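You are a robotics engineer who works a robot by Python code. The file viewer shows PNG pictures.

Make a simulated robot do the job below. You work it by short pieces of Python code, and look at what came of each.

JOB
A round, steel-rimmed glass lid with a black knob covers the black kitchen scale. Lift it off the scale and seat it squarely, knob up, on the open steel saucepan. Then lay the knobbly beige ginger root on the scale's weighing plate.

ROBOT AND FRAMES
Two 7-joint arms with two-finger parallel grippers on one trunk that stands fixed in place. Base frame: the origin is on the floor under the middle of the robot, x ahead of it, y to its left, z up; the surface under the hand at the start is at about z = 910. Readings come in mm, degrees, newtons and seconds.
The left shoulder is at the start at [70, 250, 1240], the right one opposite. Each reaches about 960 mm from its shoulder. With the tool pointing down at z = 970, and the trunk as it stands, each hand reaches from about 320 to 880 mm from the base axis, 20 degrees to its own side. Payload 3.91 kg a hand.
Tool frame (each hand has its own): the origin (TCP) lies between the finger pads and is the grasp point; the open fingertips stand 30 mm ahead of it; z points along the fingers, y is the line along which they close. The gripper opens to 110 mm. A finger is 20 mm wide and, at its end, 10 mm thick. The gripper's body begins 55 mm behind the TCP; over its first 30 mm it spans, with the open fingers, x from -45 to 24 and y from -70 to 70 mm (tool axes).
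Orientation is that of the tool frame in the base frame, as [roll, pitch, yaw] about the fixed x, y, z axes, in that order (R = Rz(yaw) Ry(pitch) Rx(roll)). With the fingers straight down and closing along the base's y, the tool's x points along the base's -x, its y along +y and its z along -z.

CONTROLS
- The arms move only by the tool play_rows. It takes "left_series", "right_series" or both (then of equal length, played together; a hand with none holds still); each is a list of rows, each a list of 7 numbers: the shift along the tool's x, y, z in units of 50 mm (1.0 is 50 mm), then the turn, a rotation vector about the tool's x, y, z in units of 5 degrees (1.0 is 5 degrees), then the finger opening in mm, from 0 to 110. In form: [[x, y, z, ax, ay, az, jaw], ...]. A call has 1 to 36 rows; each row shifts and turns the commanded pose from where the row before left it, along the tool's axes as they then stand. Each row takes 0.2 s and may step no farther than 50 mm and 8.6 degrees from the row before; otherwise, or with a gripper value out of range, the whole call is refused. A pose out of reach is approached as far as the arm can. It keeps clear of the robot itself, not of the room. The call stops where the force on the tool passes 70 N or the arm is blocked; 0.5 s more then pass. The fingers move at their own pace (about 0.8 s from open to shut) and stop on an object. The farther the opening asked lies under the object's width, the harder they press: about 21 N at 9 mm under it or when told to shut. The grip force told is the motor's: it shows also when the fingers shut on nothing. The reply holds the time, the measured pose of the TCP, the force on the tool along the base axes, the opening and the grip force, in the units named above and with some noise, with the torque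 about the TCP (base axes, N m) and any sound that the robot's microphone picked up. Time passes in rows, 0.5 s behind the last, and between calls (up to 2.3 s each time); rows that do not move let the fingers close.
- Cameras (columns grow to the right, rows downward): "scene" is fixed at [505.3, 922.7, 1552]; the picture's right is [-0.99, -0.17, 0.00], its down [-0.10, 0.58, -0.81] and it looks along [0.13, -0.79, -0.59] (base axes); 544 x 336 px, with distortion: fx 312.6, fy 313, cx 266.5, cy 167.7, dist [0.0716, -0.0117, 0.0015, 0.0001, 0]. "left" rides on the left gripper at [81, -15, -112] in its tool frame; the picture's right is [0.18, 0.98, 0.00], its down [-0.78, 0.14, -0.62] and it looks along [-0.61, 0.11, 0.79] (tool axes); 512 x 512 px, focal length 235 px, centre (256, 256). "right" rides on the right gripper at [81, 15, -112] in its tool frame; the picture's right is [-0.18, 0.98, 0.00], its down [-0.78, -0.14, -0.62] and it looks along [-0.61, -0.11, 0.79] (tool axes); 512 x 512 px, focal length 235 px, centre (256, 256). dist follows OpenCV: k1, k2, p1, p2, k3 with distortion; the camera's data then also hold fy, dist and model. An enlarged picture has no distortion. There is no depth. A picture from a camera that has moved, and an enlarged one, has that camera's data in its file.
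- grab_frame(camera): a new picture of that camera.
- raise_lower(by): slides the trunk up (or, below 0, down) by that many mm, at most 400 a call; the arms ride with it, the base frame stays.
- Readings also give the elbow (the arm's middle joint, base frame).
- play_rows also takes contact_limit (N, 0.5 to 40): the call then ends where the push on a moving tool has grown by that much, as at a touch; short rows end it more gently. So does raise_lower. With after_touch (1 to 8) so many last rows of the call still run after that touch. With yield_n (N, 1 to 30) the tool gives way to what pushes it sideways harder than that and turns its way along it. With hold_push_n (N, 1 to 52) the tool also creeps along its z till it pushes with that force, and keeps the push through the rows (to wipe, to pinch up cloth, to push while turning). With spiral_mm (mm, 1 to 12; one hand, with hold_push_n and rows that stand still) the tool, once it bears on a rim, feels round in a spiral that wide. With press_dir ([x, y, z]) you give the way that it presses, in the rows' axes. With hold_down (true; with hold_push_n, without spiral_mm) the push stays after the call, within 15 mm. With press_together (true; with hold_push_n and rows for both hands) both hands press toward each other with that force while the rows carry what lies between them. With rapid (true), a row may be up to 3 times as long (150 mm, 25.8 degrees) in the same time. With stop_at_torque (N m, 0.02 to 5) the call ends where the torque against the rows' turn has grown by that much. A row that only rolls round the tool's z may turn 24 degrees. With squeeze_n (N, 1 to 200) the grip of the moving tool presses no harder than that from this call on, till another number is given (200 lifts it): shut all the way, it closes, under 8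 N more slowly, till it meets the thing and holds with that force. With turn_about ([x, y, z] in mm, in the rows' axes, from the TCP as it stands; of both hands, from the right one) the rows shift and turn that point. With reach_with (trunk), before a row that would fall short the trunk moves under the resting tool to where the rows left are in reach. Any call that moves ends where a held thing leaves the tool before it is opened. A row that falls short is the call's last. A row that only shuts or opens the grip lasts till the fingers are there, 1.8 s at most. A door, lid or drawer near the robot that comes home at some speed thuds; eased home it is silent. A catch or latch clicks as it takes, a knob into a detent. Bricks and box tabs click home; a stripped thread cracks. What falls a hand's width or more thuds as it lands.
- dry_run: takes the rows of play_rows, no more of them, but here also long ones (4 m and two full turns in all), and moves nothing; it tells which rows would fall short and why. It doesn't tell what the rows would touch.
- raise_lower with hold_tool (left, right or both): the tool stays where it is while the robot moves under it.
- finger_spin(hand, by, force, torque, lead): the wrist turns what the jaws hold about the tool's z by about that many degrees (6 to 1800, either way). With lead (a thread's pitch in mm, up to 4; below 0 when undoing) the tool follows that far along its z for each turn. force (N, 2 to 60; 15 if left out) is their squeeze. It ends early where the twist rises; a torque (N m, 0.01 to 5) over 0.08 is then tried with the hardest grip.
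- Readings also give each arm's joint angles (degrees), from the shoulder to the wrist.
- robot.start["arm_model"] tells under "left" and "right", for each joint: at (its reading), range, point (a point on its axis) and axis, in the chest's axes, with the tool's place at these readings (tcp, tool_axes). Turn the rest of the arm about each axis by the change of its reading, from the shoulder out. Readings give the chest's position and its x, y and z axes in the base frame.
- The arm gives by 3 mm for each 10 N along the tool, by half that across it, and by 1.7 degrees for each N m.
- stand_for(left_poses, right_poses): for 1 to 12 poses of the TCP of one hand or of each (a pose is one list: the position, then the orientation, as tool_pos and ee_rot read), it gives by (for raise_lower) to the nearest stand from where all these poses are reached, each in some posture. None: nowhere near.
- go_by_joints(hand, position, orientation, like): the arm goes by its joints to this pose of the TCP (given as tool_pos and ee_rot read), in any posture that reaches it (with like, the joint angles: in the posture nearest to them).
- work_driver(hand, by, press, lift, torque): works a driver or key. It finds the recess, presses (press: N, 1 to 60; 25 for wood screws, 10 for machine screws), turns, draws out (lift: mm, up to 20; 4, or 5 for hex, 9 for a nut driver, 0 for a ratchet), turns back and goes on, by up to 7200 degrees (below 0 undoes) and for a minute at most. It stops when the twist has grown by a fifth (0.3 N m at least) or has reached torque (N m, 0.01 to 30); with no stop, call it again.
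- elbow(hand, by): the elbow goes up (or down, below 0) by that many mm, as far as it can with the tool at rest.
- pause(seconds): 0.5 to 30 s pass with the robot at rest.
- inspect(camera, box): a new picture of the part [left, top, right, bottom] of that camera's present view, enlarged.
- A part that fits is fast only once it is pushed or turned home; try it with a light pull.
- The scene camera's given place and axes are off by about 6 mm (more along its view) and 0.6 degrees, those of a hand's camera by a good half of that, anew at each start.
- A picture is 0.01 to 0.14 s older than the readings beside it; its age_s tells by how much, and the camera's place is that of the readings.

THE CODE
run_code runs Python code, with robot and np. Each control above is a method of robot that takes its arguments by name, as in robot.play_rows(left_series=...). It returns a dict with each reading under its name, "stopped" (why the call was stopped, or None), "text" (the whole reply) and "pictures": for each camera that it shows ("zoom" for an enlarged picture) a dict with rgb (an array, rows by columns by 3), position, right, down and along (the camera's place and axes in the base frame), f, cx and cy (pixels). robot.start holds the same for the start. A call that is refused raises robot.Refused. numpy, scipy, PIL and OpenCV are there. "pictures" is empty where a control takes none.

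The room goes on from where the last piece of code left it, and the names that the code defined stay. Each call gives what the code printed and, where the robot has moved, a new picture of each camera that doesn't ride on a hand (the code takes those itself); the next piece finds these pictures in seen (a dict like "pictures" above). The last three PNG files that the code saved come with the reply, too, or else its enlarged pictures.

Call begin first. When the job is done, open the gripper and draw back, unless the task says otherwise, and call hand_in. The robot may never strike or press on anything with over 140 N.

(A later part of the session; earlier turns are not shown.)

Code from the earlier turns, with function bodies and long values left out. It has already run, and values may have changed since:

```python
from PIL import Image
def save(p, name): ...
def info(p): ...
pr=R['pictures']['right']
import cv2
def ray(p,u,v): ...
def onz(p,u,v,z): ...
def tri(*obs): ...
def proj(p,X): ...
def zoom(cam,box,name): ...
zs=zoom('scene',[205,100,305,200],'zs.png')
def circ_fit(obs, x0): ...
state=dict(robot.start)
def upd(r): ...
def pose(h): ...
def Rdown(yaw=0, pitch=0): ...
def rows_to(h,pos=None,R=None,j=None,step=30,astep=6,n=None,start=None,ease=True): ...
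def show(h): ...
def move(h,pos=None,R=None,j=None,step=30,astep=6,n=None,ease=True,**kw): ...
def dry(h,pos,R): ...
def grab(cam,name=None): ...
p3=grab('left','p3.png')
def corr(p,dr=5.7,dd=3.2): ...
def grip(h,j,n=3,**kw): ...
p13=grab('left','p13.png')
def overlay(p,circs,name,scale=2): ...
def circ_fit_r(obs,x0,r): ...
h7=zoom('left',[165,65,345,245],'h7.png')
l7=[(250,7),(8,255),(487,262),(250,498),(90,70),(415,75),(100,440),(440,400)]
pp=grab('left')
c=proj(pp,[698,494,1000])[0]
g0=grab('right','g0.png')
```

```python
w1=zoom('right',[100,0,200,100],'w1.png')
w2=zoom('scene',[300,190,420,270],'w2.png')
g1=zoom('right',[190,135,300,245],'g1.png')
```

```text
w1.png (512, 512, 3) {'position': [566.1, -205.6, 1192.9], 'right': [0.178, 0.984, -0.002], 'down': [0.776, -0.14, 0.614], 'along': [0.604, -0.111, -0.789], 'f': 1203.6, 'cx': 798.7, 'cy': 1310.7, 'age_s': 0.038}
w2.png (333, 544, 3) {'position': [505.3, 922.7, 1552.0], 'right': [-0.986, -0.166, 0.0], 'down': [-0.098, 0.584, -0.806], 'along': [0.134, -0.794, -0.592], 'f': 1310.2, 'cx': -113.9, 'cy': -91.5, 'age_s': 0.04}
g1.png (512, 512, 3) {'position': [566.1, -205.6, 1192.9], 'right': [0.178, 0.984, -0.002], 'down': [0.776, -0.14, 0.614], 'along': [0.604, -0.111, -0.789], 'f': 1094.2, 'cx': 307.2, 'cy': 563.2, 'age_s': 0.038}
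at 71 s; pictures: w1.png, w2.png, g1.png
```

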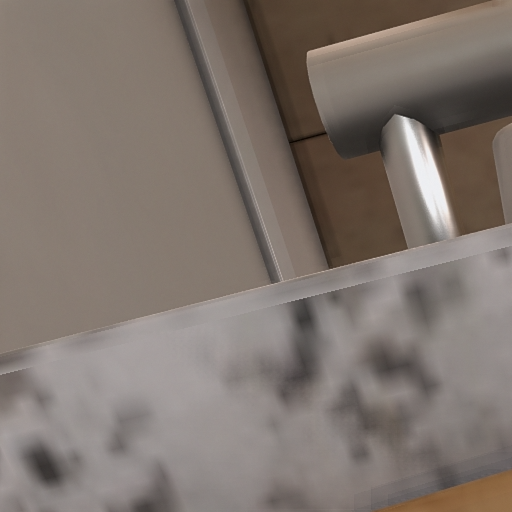

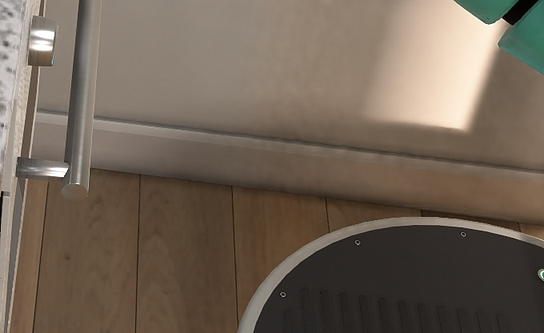

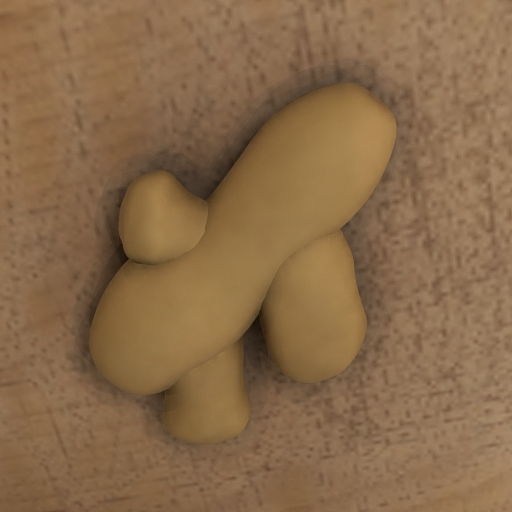

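```python
print('wall/floor right cam',onz(w1,245,0,0),onz(w1,329,268,0))
print('wall/floor scene',onz(w2,140,174,0),onz(w2,327,197,0))
print('counter corner',tri((pr,58,150),(g0,57,81)))
print('board corner',tri((pr,97,176),(g0,116,121)),tri((pr,307,119),(g0,466,16)))
print('ginger end A',tri((pr,202,200),(g0,271,157)),'end B',tri((pr,172,228),(g0,214,216)), 'nub',tri((pr,171,213),(g0,224,181)))
out=[(345,83),(395,120),(375,190),(342,231),(367,322),(310,382),(262,320),(250,415),(205,443),(165,400),(110,380),(90,335),(128,262),(120,215),(160,170),(208,200),(270,118)]
for z in (942,):
    print(np.round([onz(g1,u,v,z)[:2] for u,v in out],0).tolist())
print('garlic',tri((pr,263,226),(g0,358,198)))
```

```text
wall/floor right cam [ 301.56515257 -542.65993643    0.        ] [ 441.59416824 -543.59580096    0.        ]
wall/floor scene [ 347.04615344 -531.94229826    0.        ] [  62.72000416 -532.39648481    0.        ]
counter corner (array([ 538.18623771, -393.06016838,  915.59749556]), [0.3, 0.3])
board corner (array([ 577.85399054, -343.26534389,  938.20085417]), [0.1, 0.1]) (array([561.03247988, -35.99070275, 928.99464032]), [0.3, 0.3])
ginger end A (array([ 636.64624625, -202.35919955,  944.67986883]), [2.2, 2.2]) end B (array([ 709.11121727, -293.8188873 ,  893.24885847]), [4.3, 4.3]) nub (array([ 648.67307892, -255.05809781,  949.46531204]), [0.4, 0.4])
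[[630.0, -209.0], [640.0, -200.0], [654.0, -206.0], [662.0, -215.0], [686.0, -213.0], [700.0, -230.0], [681.0, -238.0], [707.0, -247.0], [713.0, -261.0], [699.0, -268.0], [691.0, -280.0], [678.0, -281.0], [661.0, -267.0], [649.0, -266.0], [641.0, -254.0], [650.0, -245.0], [634.0, -227.0]]
garlic (array([ 691.97106304, -116.68160481,  955.70618332]), [2.1, 2.1])
at 71 s; pictures: none, as the robot has not moved
```

```python
r=upd(robot.elbow(hand='right',by=150)); show('right'); print(state['right_elbow'],state['right_joint angles'])
print('cooker knob',[np.round(onz(zs,213,55,z)) for z in (950,970)], 'foot',np.round(onz(zs,149,117,910)))
print('cooker knob L',tri((p3,8,222),(p13,15,218),(zs,208,52)))
ft=zoom('right',[150,150,390,390],'ft.png')
P,Rm=pose('right')
for sx in (10,-10):
    for sy in (-55,55):
        print(sx,sy,proj(ft,P+Rm.apply([sx,sy,30])))
```

```text
right pos [648.1, -219.9, 1082.8] rot [-180.0, -0.1, 179.9] F [0.0, 0.2, -0.8] T [-0.03, -0.03, -0.01] gap 109.9 grip 0.1 stop None
[382.1, -465.7, 1378.2] [114.2, 34.6, -123.0, 89.6, -69.3, 72.5, -133.9]
cooker knob [array([ 821., -218.,  950.]), array([ 810., -180.,  970.])] foot [ 879. -123.  910.]
cooker knob L (array([ 822.81764372, -182.7056603 ,  979.82155055]), [5.1, 4.2, 9.3])
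ft.png (512, 512, 3) {'position': [566.5, -205.4, 1193.3], 'right': [0.179, 0.984, -0.001], 'down': [0.776, -0.14, 0.614], 'along': [0.604, -0.111, -0.789], 'f': 501.5, 'cx': 226.1, 'cy': 226.1, 'age_s': 0.02}
10 -55 [[ 54.13756102 160.65154837]]
10 55 [[403.08806172 104.12743452]]
-10 -55 [[ 76.34705101 209.96134617]]
-10 55 [[400.8059836  161.34528797]]
at 73 s; pictures: scene, ft.png
```

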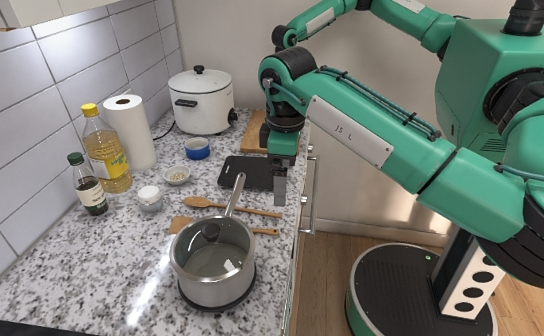

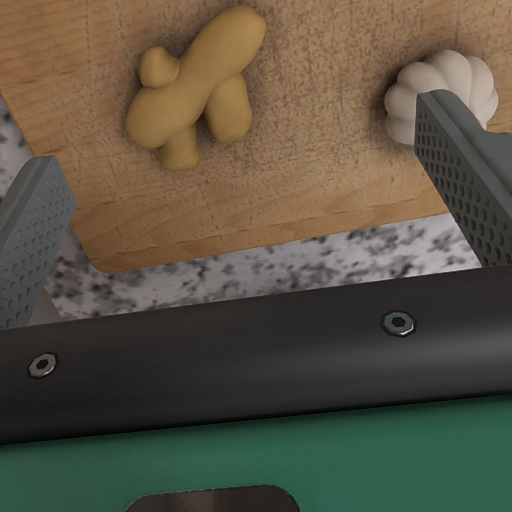

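```python
r=upd(robot.elbow(hand='right',by=60)); print(state['right_elbow'],state['right_joint angles'])
def corrR(p):
    q=dict(p); q['position']=np.array(p['position'])-2.3*np.array(p['right'])+2*np.array(p['down'])+2*np.array(p['along']); return q
print(np.round([onz(corrR(g1),u,v,942)[:2] for u,v in out],0).tolist())
dry('right',[670,-240,1060],Rdown(-56))
r=move('right',[660,-230,1070],Rdown(-28),step=25); print(state['right_elbow'],state['right_joint angles'])
if state['right_elbow'][1]>-470:
    r=move('right',[668,-240,1050],Rdown(-56),step=25); print(state['right_elbow'],state['right_joint angles'])
upd(robot.pause(seconds=0.5)); show('right')
g2=grab('right','g2.png')
c=proj(g2,[668,-240,945])[0]
g3=zoom('right',[int(c[0]-70),int(c[1]-70),int(c[0]+70),int(c[1]+70)],'g3.png')
```

```text
[378.8, -425.9, 1433.2] [123.2, 27.9, -138.9, 89.7, -56.8, 62.5, -139.3]
[[632.0, -212.0], [642.0, -202.0], [656.0, -209.0], [665.0, -218.0], [689.0, -216.0], [702.0, -232.0], [683.0, -241.0], [709.0, -250.0], [715.0, -263.0], [701.0, -270.0], [693.0, -283.0], [680.0, -284.0], [663.0, -270.0], [652.0, -268.0], [643.0, -256.0], [652.0, -247.0], [637.0, -230.0]]
every row is in reach
right pos [660.2, -229.0, 1069.2] rot [-180.0, -0.1, 151.8] F [0.8, -0.1, 0.7] T [0.01, -0.03, -0.02] gap 109.9 grip 0.1 stop None
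[390.2, -462.4, 1374.9] [113.5, 33.9, -124.9, 87.0, -68.4, 70.9, -108.5]
right pos [666.7, -241.0, 1051.2] rot [179.7, 0.2, 124.1] F [-0.5, -0.1, -0.1] T [0.01, 0.02, -0.02] gap 109.9 grip 0.1 stop None
[391.4, -465.2, 1364.9] [111.4, 34.4, -124.9, 85.6, -70.0, 69.9, -81.9]
right pos [666.7, -241.0, 1051.5] rot [179.8, 0.3, 124.2] F [0.8, 0.9, 0.2] T [-0.02, -0.02, 0.0] gap 109.9 grip 0.0 stop None
g3.png (512, 512, 3) {'position': [633.7, -164.2, 1163.5], 'right': [0.914, 0.407, 0.003], 'down': [0.318, -0.719, 0.618], 'along': [0.253, -0.564, -0.786], 'f': 859.7, 'cx': 259.7, 'cy': 526.6, 'age_s': 0.04}
at 79 s; pictures: scene, g2.png, g3.png
```

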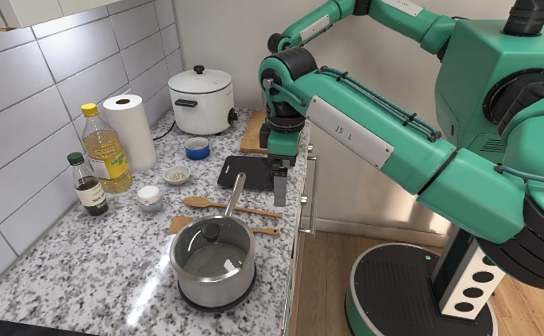

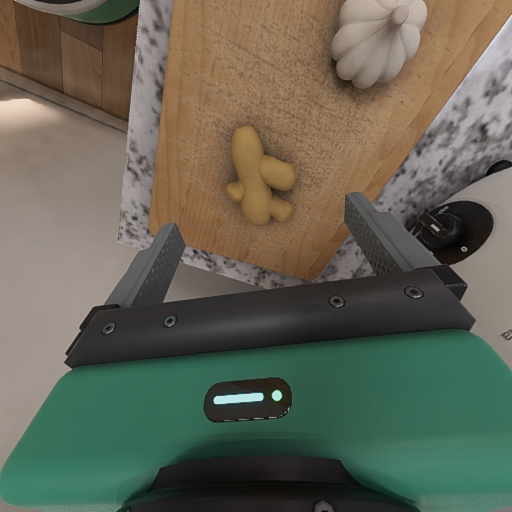

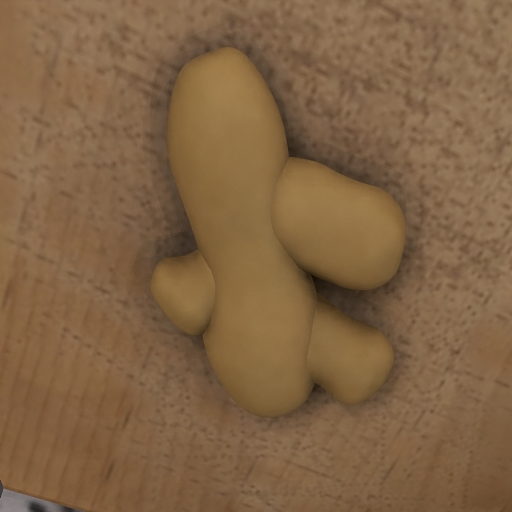

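```python
A,B=corrR(g1),corrR(g3)
P,Rm=pose('right')
for nm,a,b in [('nub',(160,215),(188,292)),('lobe',(315,330),(355,237)),('br2',(205,405),(355,365)),('endA',(340,138),(224,110)),('endB',(148,338),(262,362)),('notch1',(342,231),(288,157)),('notch2',(262,318),(313,278)),('notch3',(208,200),(198,251))]:
    X,e=tri((A,*a),(B,*b)); print(nm,np.round(X,1),e,np.round(Rm.inv().apply(X-P),1))
def ortho(p,z,xr,yr,res=0.5):
    xs=np.arange(*xr,res); ys=np.arange(*yr,res); X,Y=np.meshgrid(xs,ys,indexing='ij')
    uv=proj(p,np.stack([X.ravel(),Y.ravel(),np.full(X.size,z)],1)).astype(np.float32)
    return cv2.remap(p['rgb'],uv[:,0].reshape(X.shape),uv[:,1].reshape(X.shape),cv2.INTER_LINEAR)
def hp(im):
    g=im.astype(np.float32).mean(2); return cv2.GaussianBlur(g,(0,0),1.5)-cv2.GaussianBlur(g,(0,0),8)
for z in range(918,944,2):
    a=hp(ortho(corrR(g0),z,(590,640),(-195,-150))); b=hp(ortho(corrR(g2),z,(590,640),(-195,-150)))
    s,resp=cv2.phaseCorrelate(a,b)
    print(z,round(float(np.corrcoef(a.ravel(),b.ravel())[0,1]),2),np.round(np.array(s)*.5,1),round(resp,2))
o=np.hstack([ortho(A,944,(610,740),(-305,-180),0.25),ortho(B,944,(610,740),(-305,-180),0.25)]); Image.fromarray(o).save('ortho.png')
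```

```text
nub [ 652.9 -259.   944.5] [0.7, 0.7] [ -6.6 -21.9 107. ]
lobe [ 687.  -228.4  944.8] [0.0, 0.0] [ -0.5  23.5 106.8]
br2 [ 704.2 -260.8  943. ] [0.6, 0.6] [-36.9  19.5 108.8]
endA [ 645.1 -215.5  937.8] [0.5, 0.5] [ 33.8  -3.9 113.5]
endB [ 678.6 -267.6  951.1] [0.4, 0.4] [-28.2  -5.4 100.5]
notch1 [ 663.1 -217.7  945.6] [0.2, 0.2] [ 21.8   9.8 105.9]
notch2 [ 680.7 -240.7  948.1] [0.8, 0.8] [ -7.1  11.4 103.5]
notch3 [ 651.2 -247.2  945.5] [0.7, 0.7] [  4.1 -16.7 105.9]
918 0.06 [-0.5 -0.2] 0.08
920 0.15 [ 0.2 -0.1] 0.07
922 0.28 [-1.   0.1] 0.03
924 0.45 [ 0.2 -1.8] 0.08
926 0.64 [ 0.1 -1.6] 0.84
928 0.78 [ 0.5 -0.7] 0.6
930 0.8 [ 0.8 -0.4] 0.67
932 0.68 [0.9 0.2] 1.11
934 0.46 [1.2 0.6] 0.8
936 0.2 [0.5 0.6] 0.18
938 -0.01 [0.1 0.3] 0.09
940 -0.15 [-4.3 -3.3] -0.01
942 -0.21 [-0.   0.5] -0.2
at 79 s; pictures: ortho.png
```

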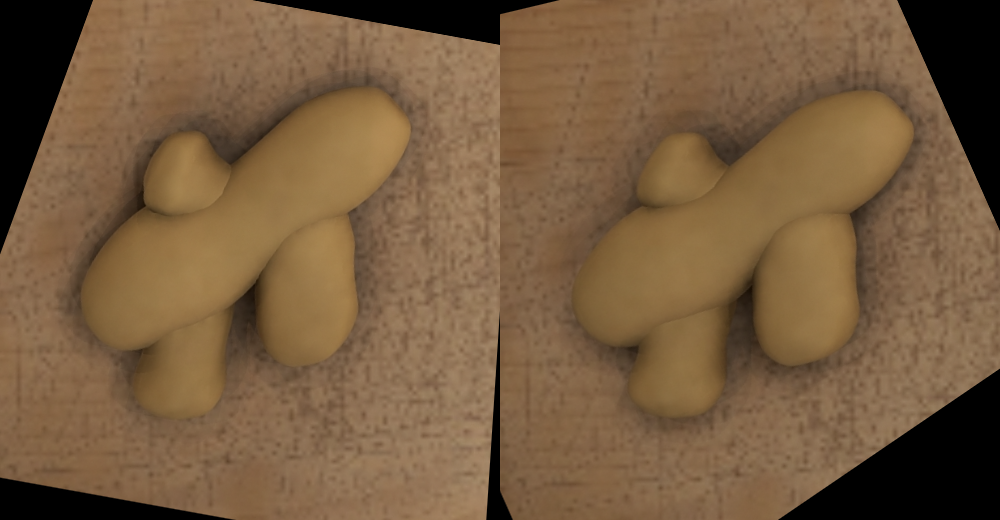

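```python
dry('right',[671.4,-242.6,963],Rdown(-56))
r=move('right',[671.4,-242.6,1000],Rdown(-56),j=98,step=15); print(state['right_elbow'])
upd(robot.pause(seconds=0.5)); show('right')
g4=grab('right','g4.png')
r=move('right',[671.4,-242.6,964],Rdown(-56),step=8,contact_limit=3); print(state['right_elbow'])
upd(robot.pause(seconds=0.5)); show('right'); print(state.get('right_mean force'))
g5=zoom('right',[160,125,380,345],'g5.png')
```

```text
every row is in reach
right pos [672.8, -244.7, 1000.0] rot [179.9, 0.3, 124.2] F [0.1, 0.0, -0.9] T [-0.01, 0.01, 0.02] gap 98.0 grip 0.0 stop None
[401.9, -459.3, 1335.4]
right pos [672.8, -244.6, 1000.1] rot [179.9, 0.3, 124.2] F [0.3, -0.1, -0.6] T [0.0, 0.01, 0.01] gap 98.0 grip 0.1 stop None
right pos [671.5, -239.6, 962.6] rot [-179.7, -0.2, 123.7] F [0.0, 0.4, 0.8] T [0.0, 0.0, -0.01] gap 98.0 grip 0.0 stop None
[410.3, -448.4, 1317.2]
right pos [671.5, -239.6, 962.7] rot [-179.8, -0.2, 123.7] F [1.3, 0.0, -0.7] T [0.01, -0.03, 0.0] gap 98.0 grip 0.1 stop None
[0.11, 0.27, -0.12]
g5.png (512, 512, 3) {'position': [639.4, -163.7, 1075.5], 'right': [0.917, 0.398, -0.004], 'down': [0.317, -0.723, 0.614], 'along': [0.242, -0.565, -0.789], 'f': 547.1, 'cx': 223.4, 'cy': 304.9, 'age_s': 0.03}
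at 83 s; pictures: scene, g4.png, g5.png
```

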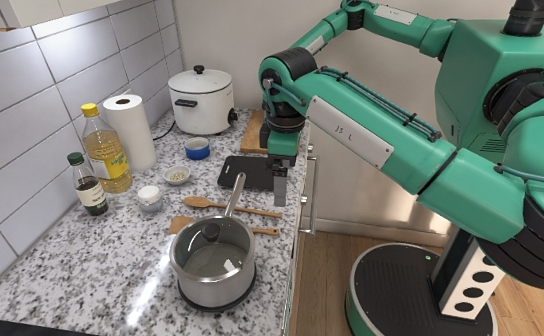

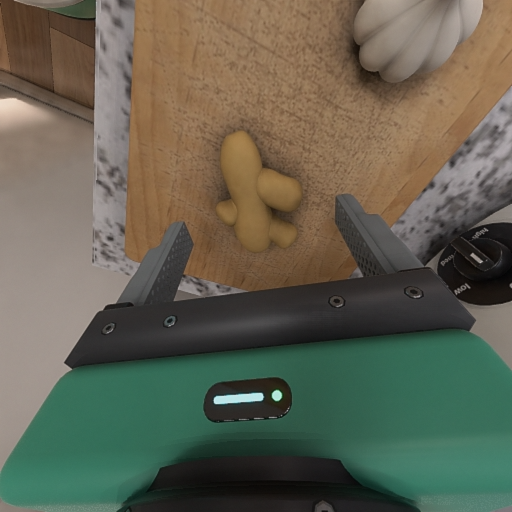

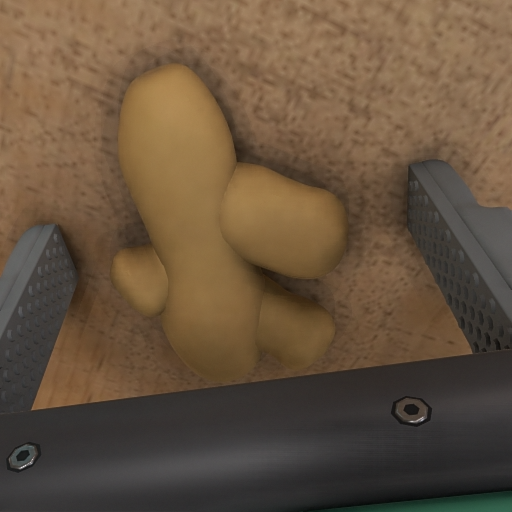

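```python
r=upd(robot.play_rows(right_series=[[0,-0.03,0,0,0,0,98]]*2)); show('right')
r=grip('right',78,2)
r=grip('right',0,5)
upd(robot.pause(seconds=0.5)); show('right'); print(state.get('right_mean force'))
g6=zoom('right',[160,125,380,345],'g6.png')
r=upd(robot.play_rows(right_series=[[0,0,-0.03,0,0,0,0]]*2+[[0,0,-0.06,0,0,0,0]]*4+[[0,0,0,0,0,0,0]]*3)); show('right'); print(state.get('right_mean force'))
upd(robot.pause(seconds=1.5)); show('right'); print(state.get('right_mean force'))
g7=zoom('right',[160,125,380,345],'g7.png')
```

```text
right pos [668.0, -242.5, 961.7] rot [-179.8, -0.2, 123.7] F [-0.2, -0.5, 0.0] T [-0.01, 0.01, 0.0] gap 98.0 grip 0.0 stop None
right pos [668.4, -243.0, 961.9] rot [-179.7, -0.5, 123.7] F [-0.8, -0.5, -0.3] T [0.04, -0.01, 0.0] gap 77.8 grip 0.1 stop None
right pos [668.5, -241.6, 962.2] rot [-179.6, -0.4, 123.7] F [-1.0, 0.7, 2.7] T [0.01, -0.01, -0.03] gap 64.8 grip 20.4 stop None
right pos [668.5, -241.6, 962.2] rot [-179.6, -0.4, 123.7] F [-0.8, 1.0, 2.4] T [0.06, -0.02, 0.03] gap 64.8 grip 21.1 stop None
[-0.33, 0.7, 2.35]
g6.png (512, 512, 3) {'position': [636.3, -167.6, 1074.9], 'right': [0.918, 0.398, -0.008], 'down': [0.32, -0.725, 0.61], 'along': [0.237, -0.563, -0.792], 'f': 547.1, 'cx': 223.4, 'cy': 304.9, 'age_s': 0.013}
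right pos [670.8, -243.5, 978.8] rot [-179.6, -0.4, 123.7] F [0.2, -0.2, -1.7] T [0.0, 0.0, 0.0] gap 64.8 grip 20.7 stop None
[0.03, 0.12, -0.92]
right pos [670.8, -243.5, 978.8] rot [-179.6, -0.4, 123.7] F [0.6, -0.8, -0.2] T [0.01, 0.03, -0.01] gap 64.8 grip 20.8 stop None
[0.0, 0.14, -0.72]
g7.png (512, 512, 3) {'position': [638.2, -167.6, 1090.8], 'right': [0.917, 0.399, -0.009], 'down': [0.321, -0.725, 0.61], 'along': [0.236, -0.562, -0.793], 'f': 547.1, 'cx': 223.4, 'cy': 304.9, 'age_s': 0.02}
at 90 s; pictures: scene, g6.png, g7.png
```

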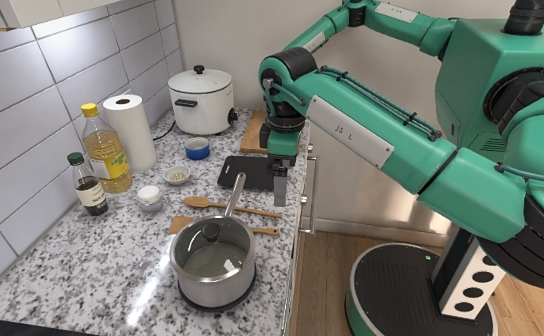

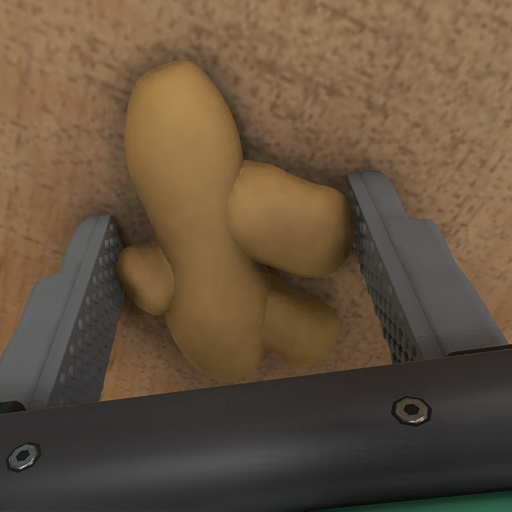

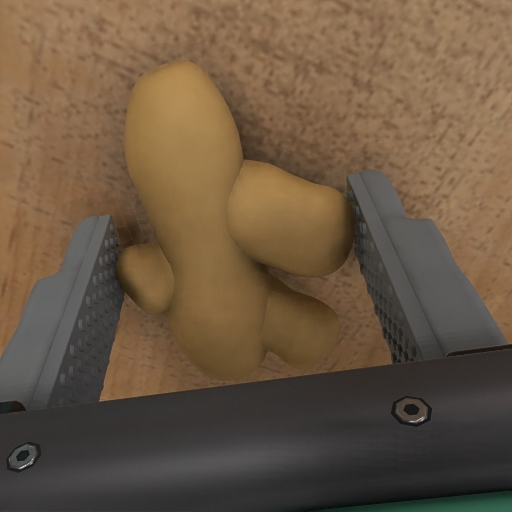

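```python
r=move('right',[671,-240,1045],Rdown(-56),step=15); print(state['right_elbow'])
dry('right',[714,101,1045],Rdown(-56))
if not r['stopped'] and state['right_finger_gap']>60 and state['right_gripper_force']>15:
    r=move('right',[714,101,1045],Rdown(-56),step=25); print(state['right_elbow'],state['right_joint angles'])
upd(robot.pause(seconds=0.5)); show('right'); print(state.get('right_mean force'))
g8=grab('right','g8.png')
zs16=zoom('scene',[205,110,305,205],'zs16.png')
dry('right',[714,101,962],Rdown(-56))
```

```text
right pos [669.4, -238.9, 1044.6] rot [-179.9, -0.2, 124.3] F [-0.1, 0.4, -0.8] T [0.04, 0.01, -0.01] gap 64.8 grip 20.6 stop None
[392.6, -461.3, 1356.8]
every row is in reach
right pos [715.9, 98.9, 1045.2] rot [179.5, 0.2, 123.7] F [0.9, 0.7, -0.7] T [0.0, -0.02, -0.02] gap 64.8 grip 21.2 stop None
[457.9, -169.5, 1306.2] [99.7, -9.4, -116.3, 44.9, -63.4, 77.4, -74.5]
right pos [715.8, 99.0, 1045.3] rot [179.6, 0.2, 123.7] F [0.2, 0.1, -1.6] T [0.0, 0.0, 0.0] gap 64.8 grip 21.1 stop None
[0.14, 0.25, -0.64]
zs16.png (333, 544, 3) {'position': [505.3, 922.7, 1552.0], 'right': [-0.986, -0.166, 0.0], 'down': [-0.098, 0.584, -0.806], 'along': [0.134, -0.794, -0.592], 'f': 1098.3, 'cx': 312.1, 'cy': 202.0, 'age_s': 0.036}
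every row is in reach
at 98 s; pictures: scene, g8.png, zs16.png
```

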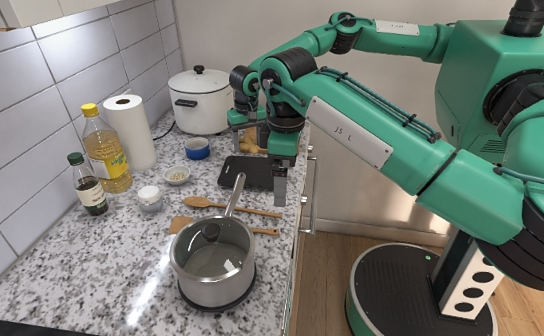

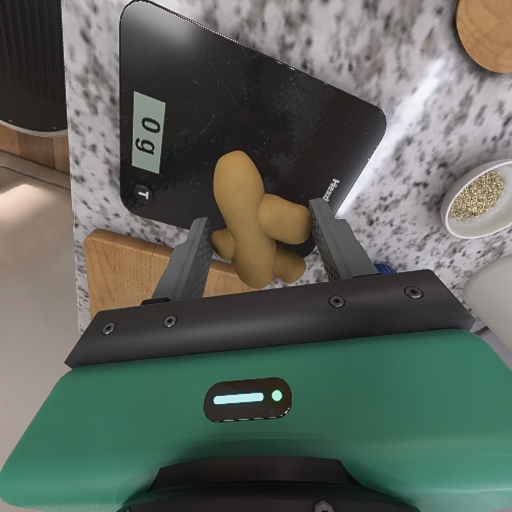

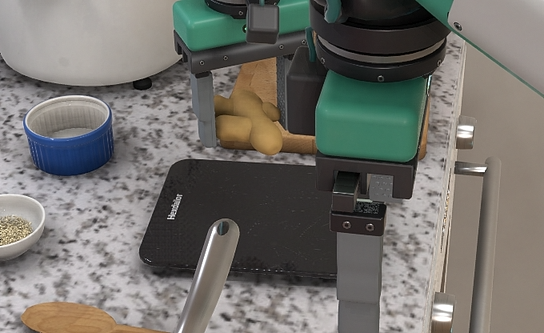

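```python
print([np.round(onz(corrR(g8),u,v,930)) for u,v in [(128,3),(386,120),(123,205),(143,194)]])
r=move('right',[714,101,978],Rdown(-56),step=12)
upd(robot.pause(seconds=0.5)); show('right')
r=upd(robot.play_rows(right_series=[[0,0,0.025,0,0,0,0]]*20,contact_limit=2.5)); show('right')
upd(robot.pause(seconds=0.7)); show('right'); print(state.get('right_mean force'))
g9=grab('right','g9.png')
```

```text
[array([591., 172., 930.]), array([795., 187., 930.]), array([599.,  18., 930.]), array([617.,  39., 930.])]
right pos [713.0, 103.1, 977.2] rot [-180.0, 0.1, 124.1] F [-0.8, 0.5, -0.9] T [0.0, -0.01, 0.02] gap 64.8 grip 20.9 stop None
right pos [712.8, 103.0, 977.0] rot [-180.0, 0.1, 124.1] F [-0.4, -0.4, -0.5] T [-0.01, 0.03, -0.01] gap 64.8 grip 21.0 stop None
right pos [713.4, 101.3, 959.0] rot [-180.0, 0.1, 124.1] F [1.5, -0.9, 1.5] T [-0.03, -0.01, 0.0] gap 64.8 grip 20.8 stop stopped in row 18 (right hand): the force on the tool changed by as much as was asked; the commanded pose now lies on the row's line, as far along as the tool got
right pos [713.4, 101.3, 959.0] rot [-180.0, 0.1, 124.1] F [-1.0, -0.3, 0.4] T [-0.02, 0.03, -0.02] gap 64.8 grip 21.0 stop None
[0.26, -0.12, 1.12]
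at 105 s; pictures: scene, g9.png
```

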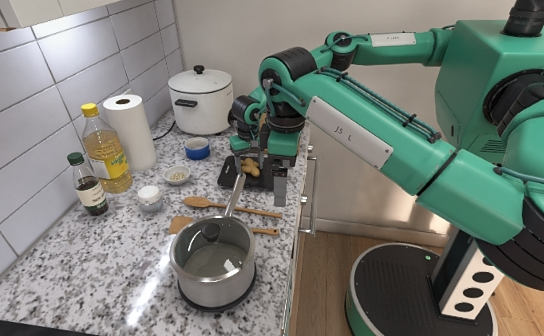

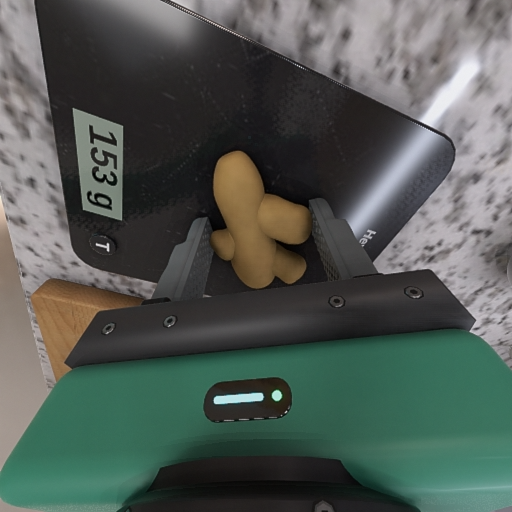

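```python
r=grip('right',72,2)
r=grip('right',95,3)
r=move('right',[713,101,1080],Rdown(-56),step=15)
upd(robot.pause(seconds=1)); show('right')
g10=grab('right','g10.png')
```

```text
right pos [713.1, 101.3, 958.7] rot [-179.9, 0.1, 124.1] F [-0.7, 0.4, -0.5] T [0.01, 0.03, -0.01] gap 71.9 grip 0.0 stop None
right pos [713.5, 101.6, 959.2] rot [-179.9, 0.1, 124.2] F [1.4, 0.3, 0.2] T [-0.02, 0.03, 0.04] gap 94.7 grip 0.1 stop None
right pos [711.3, 101.5, 1080.4] rot [-179.8, -0.2, 123.9] F [0.9, 0.4, 0.0] T [-0.03, -0.02, -0.01] gap 94.7 grip 0.1 stop None
right pos [711.5, 101.3, 1080.4] rot [-179.8, -0.2, 123.9] F [0.2, 0.1, 0.0] T [0.02, 0.0, 0.01] gap 94.7 grip 0.0 stop None
at 111 s; pictures: scene, g10.png
```

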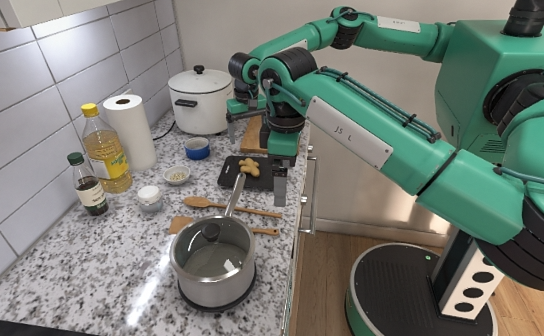

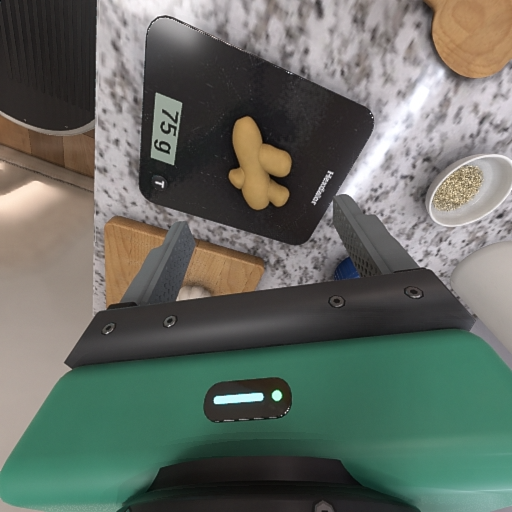

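```python
r=move('right',[600,-40,1180],Rdown(-10),j=110,step=30); print(state['right_elbow'])
r=move('left',[545,390,1245],Rdown(),j=110,step=30)
upd(robot.pause(seconds=2))
f1=zoom('scene',[160,200,270,315],'f1.png')
f2=zoom('scene',[160,100,310,215],'f2.png')
f3=grab('right','f3.png')
```

```text
right pos [602.9, -40.2, 1178.8] rot [179.9, 0.3, 170.0] F [0.3, 1.2, -0.1] T [0.03, 0.01, 0.0] gap 109.8 grip 0.1 stop None
[418.7, -361.8, 1411.6]
left pos [546.4, 392.8, 1243.7] rot [-180.0, -0.1, -179.9] F [-0.4, 0.5, 0.0] T [0.04, -0.03, 0.0] gap 110.2 grip 0.2 stop None
f1.png (333, 544, 3) {'position': [505.3, 922.7, 1552.0], 'right': [-0.986, -0.166, 0.0], 'down': [-0.098, 0.584, -0.806], 'along': [0.134, -0.794, -0.592], 'f': 922.2, 'cx': 422.5, 'cy': -94.2, 'age_s': 0.021}
f2.png (333, 544, 3) {'position': [505.3, 922.7, 1552.0], 'right': [-0.986, -0.166, 0.0], 'down': [-0.098, 0.584, -0.806], 'along': [0.134, -0.794, -0.592], 'f': 908.2, 'cx': 362.2, 'cy': 195.8, 'age_s': 0.021}
at 117 s; pictures: scene, f1.png, f2.png, f3.png
```

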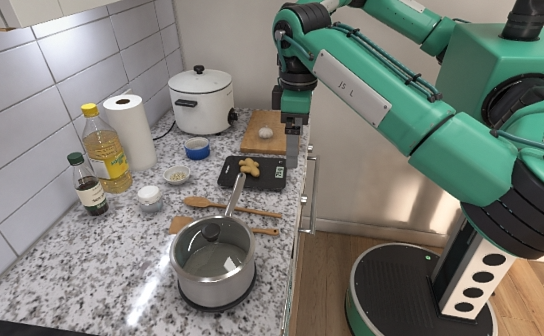

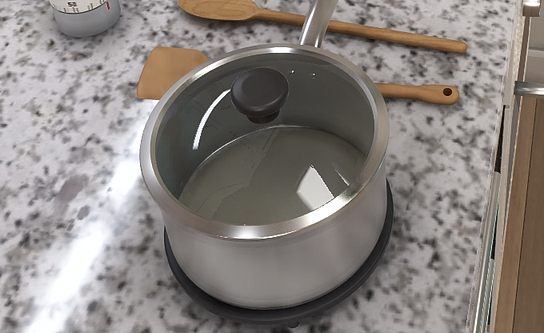

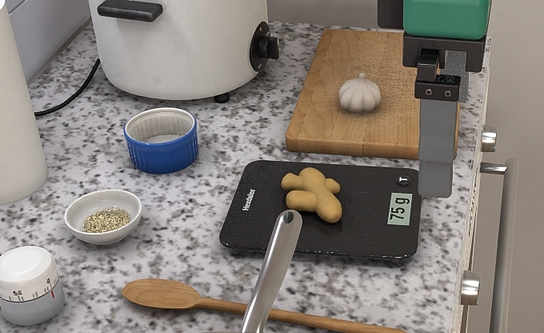

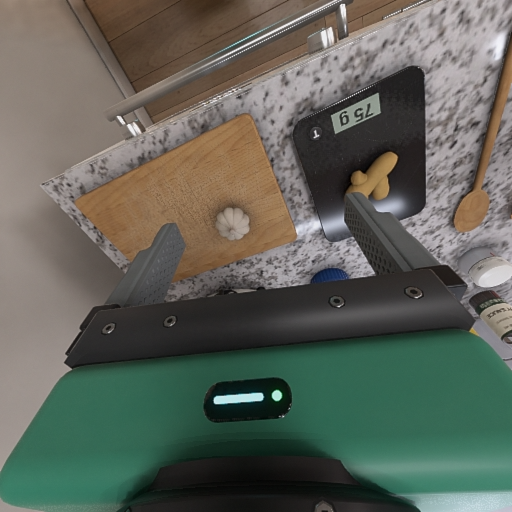

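Request:
hand_in()

```text
Handed in.
```

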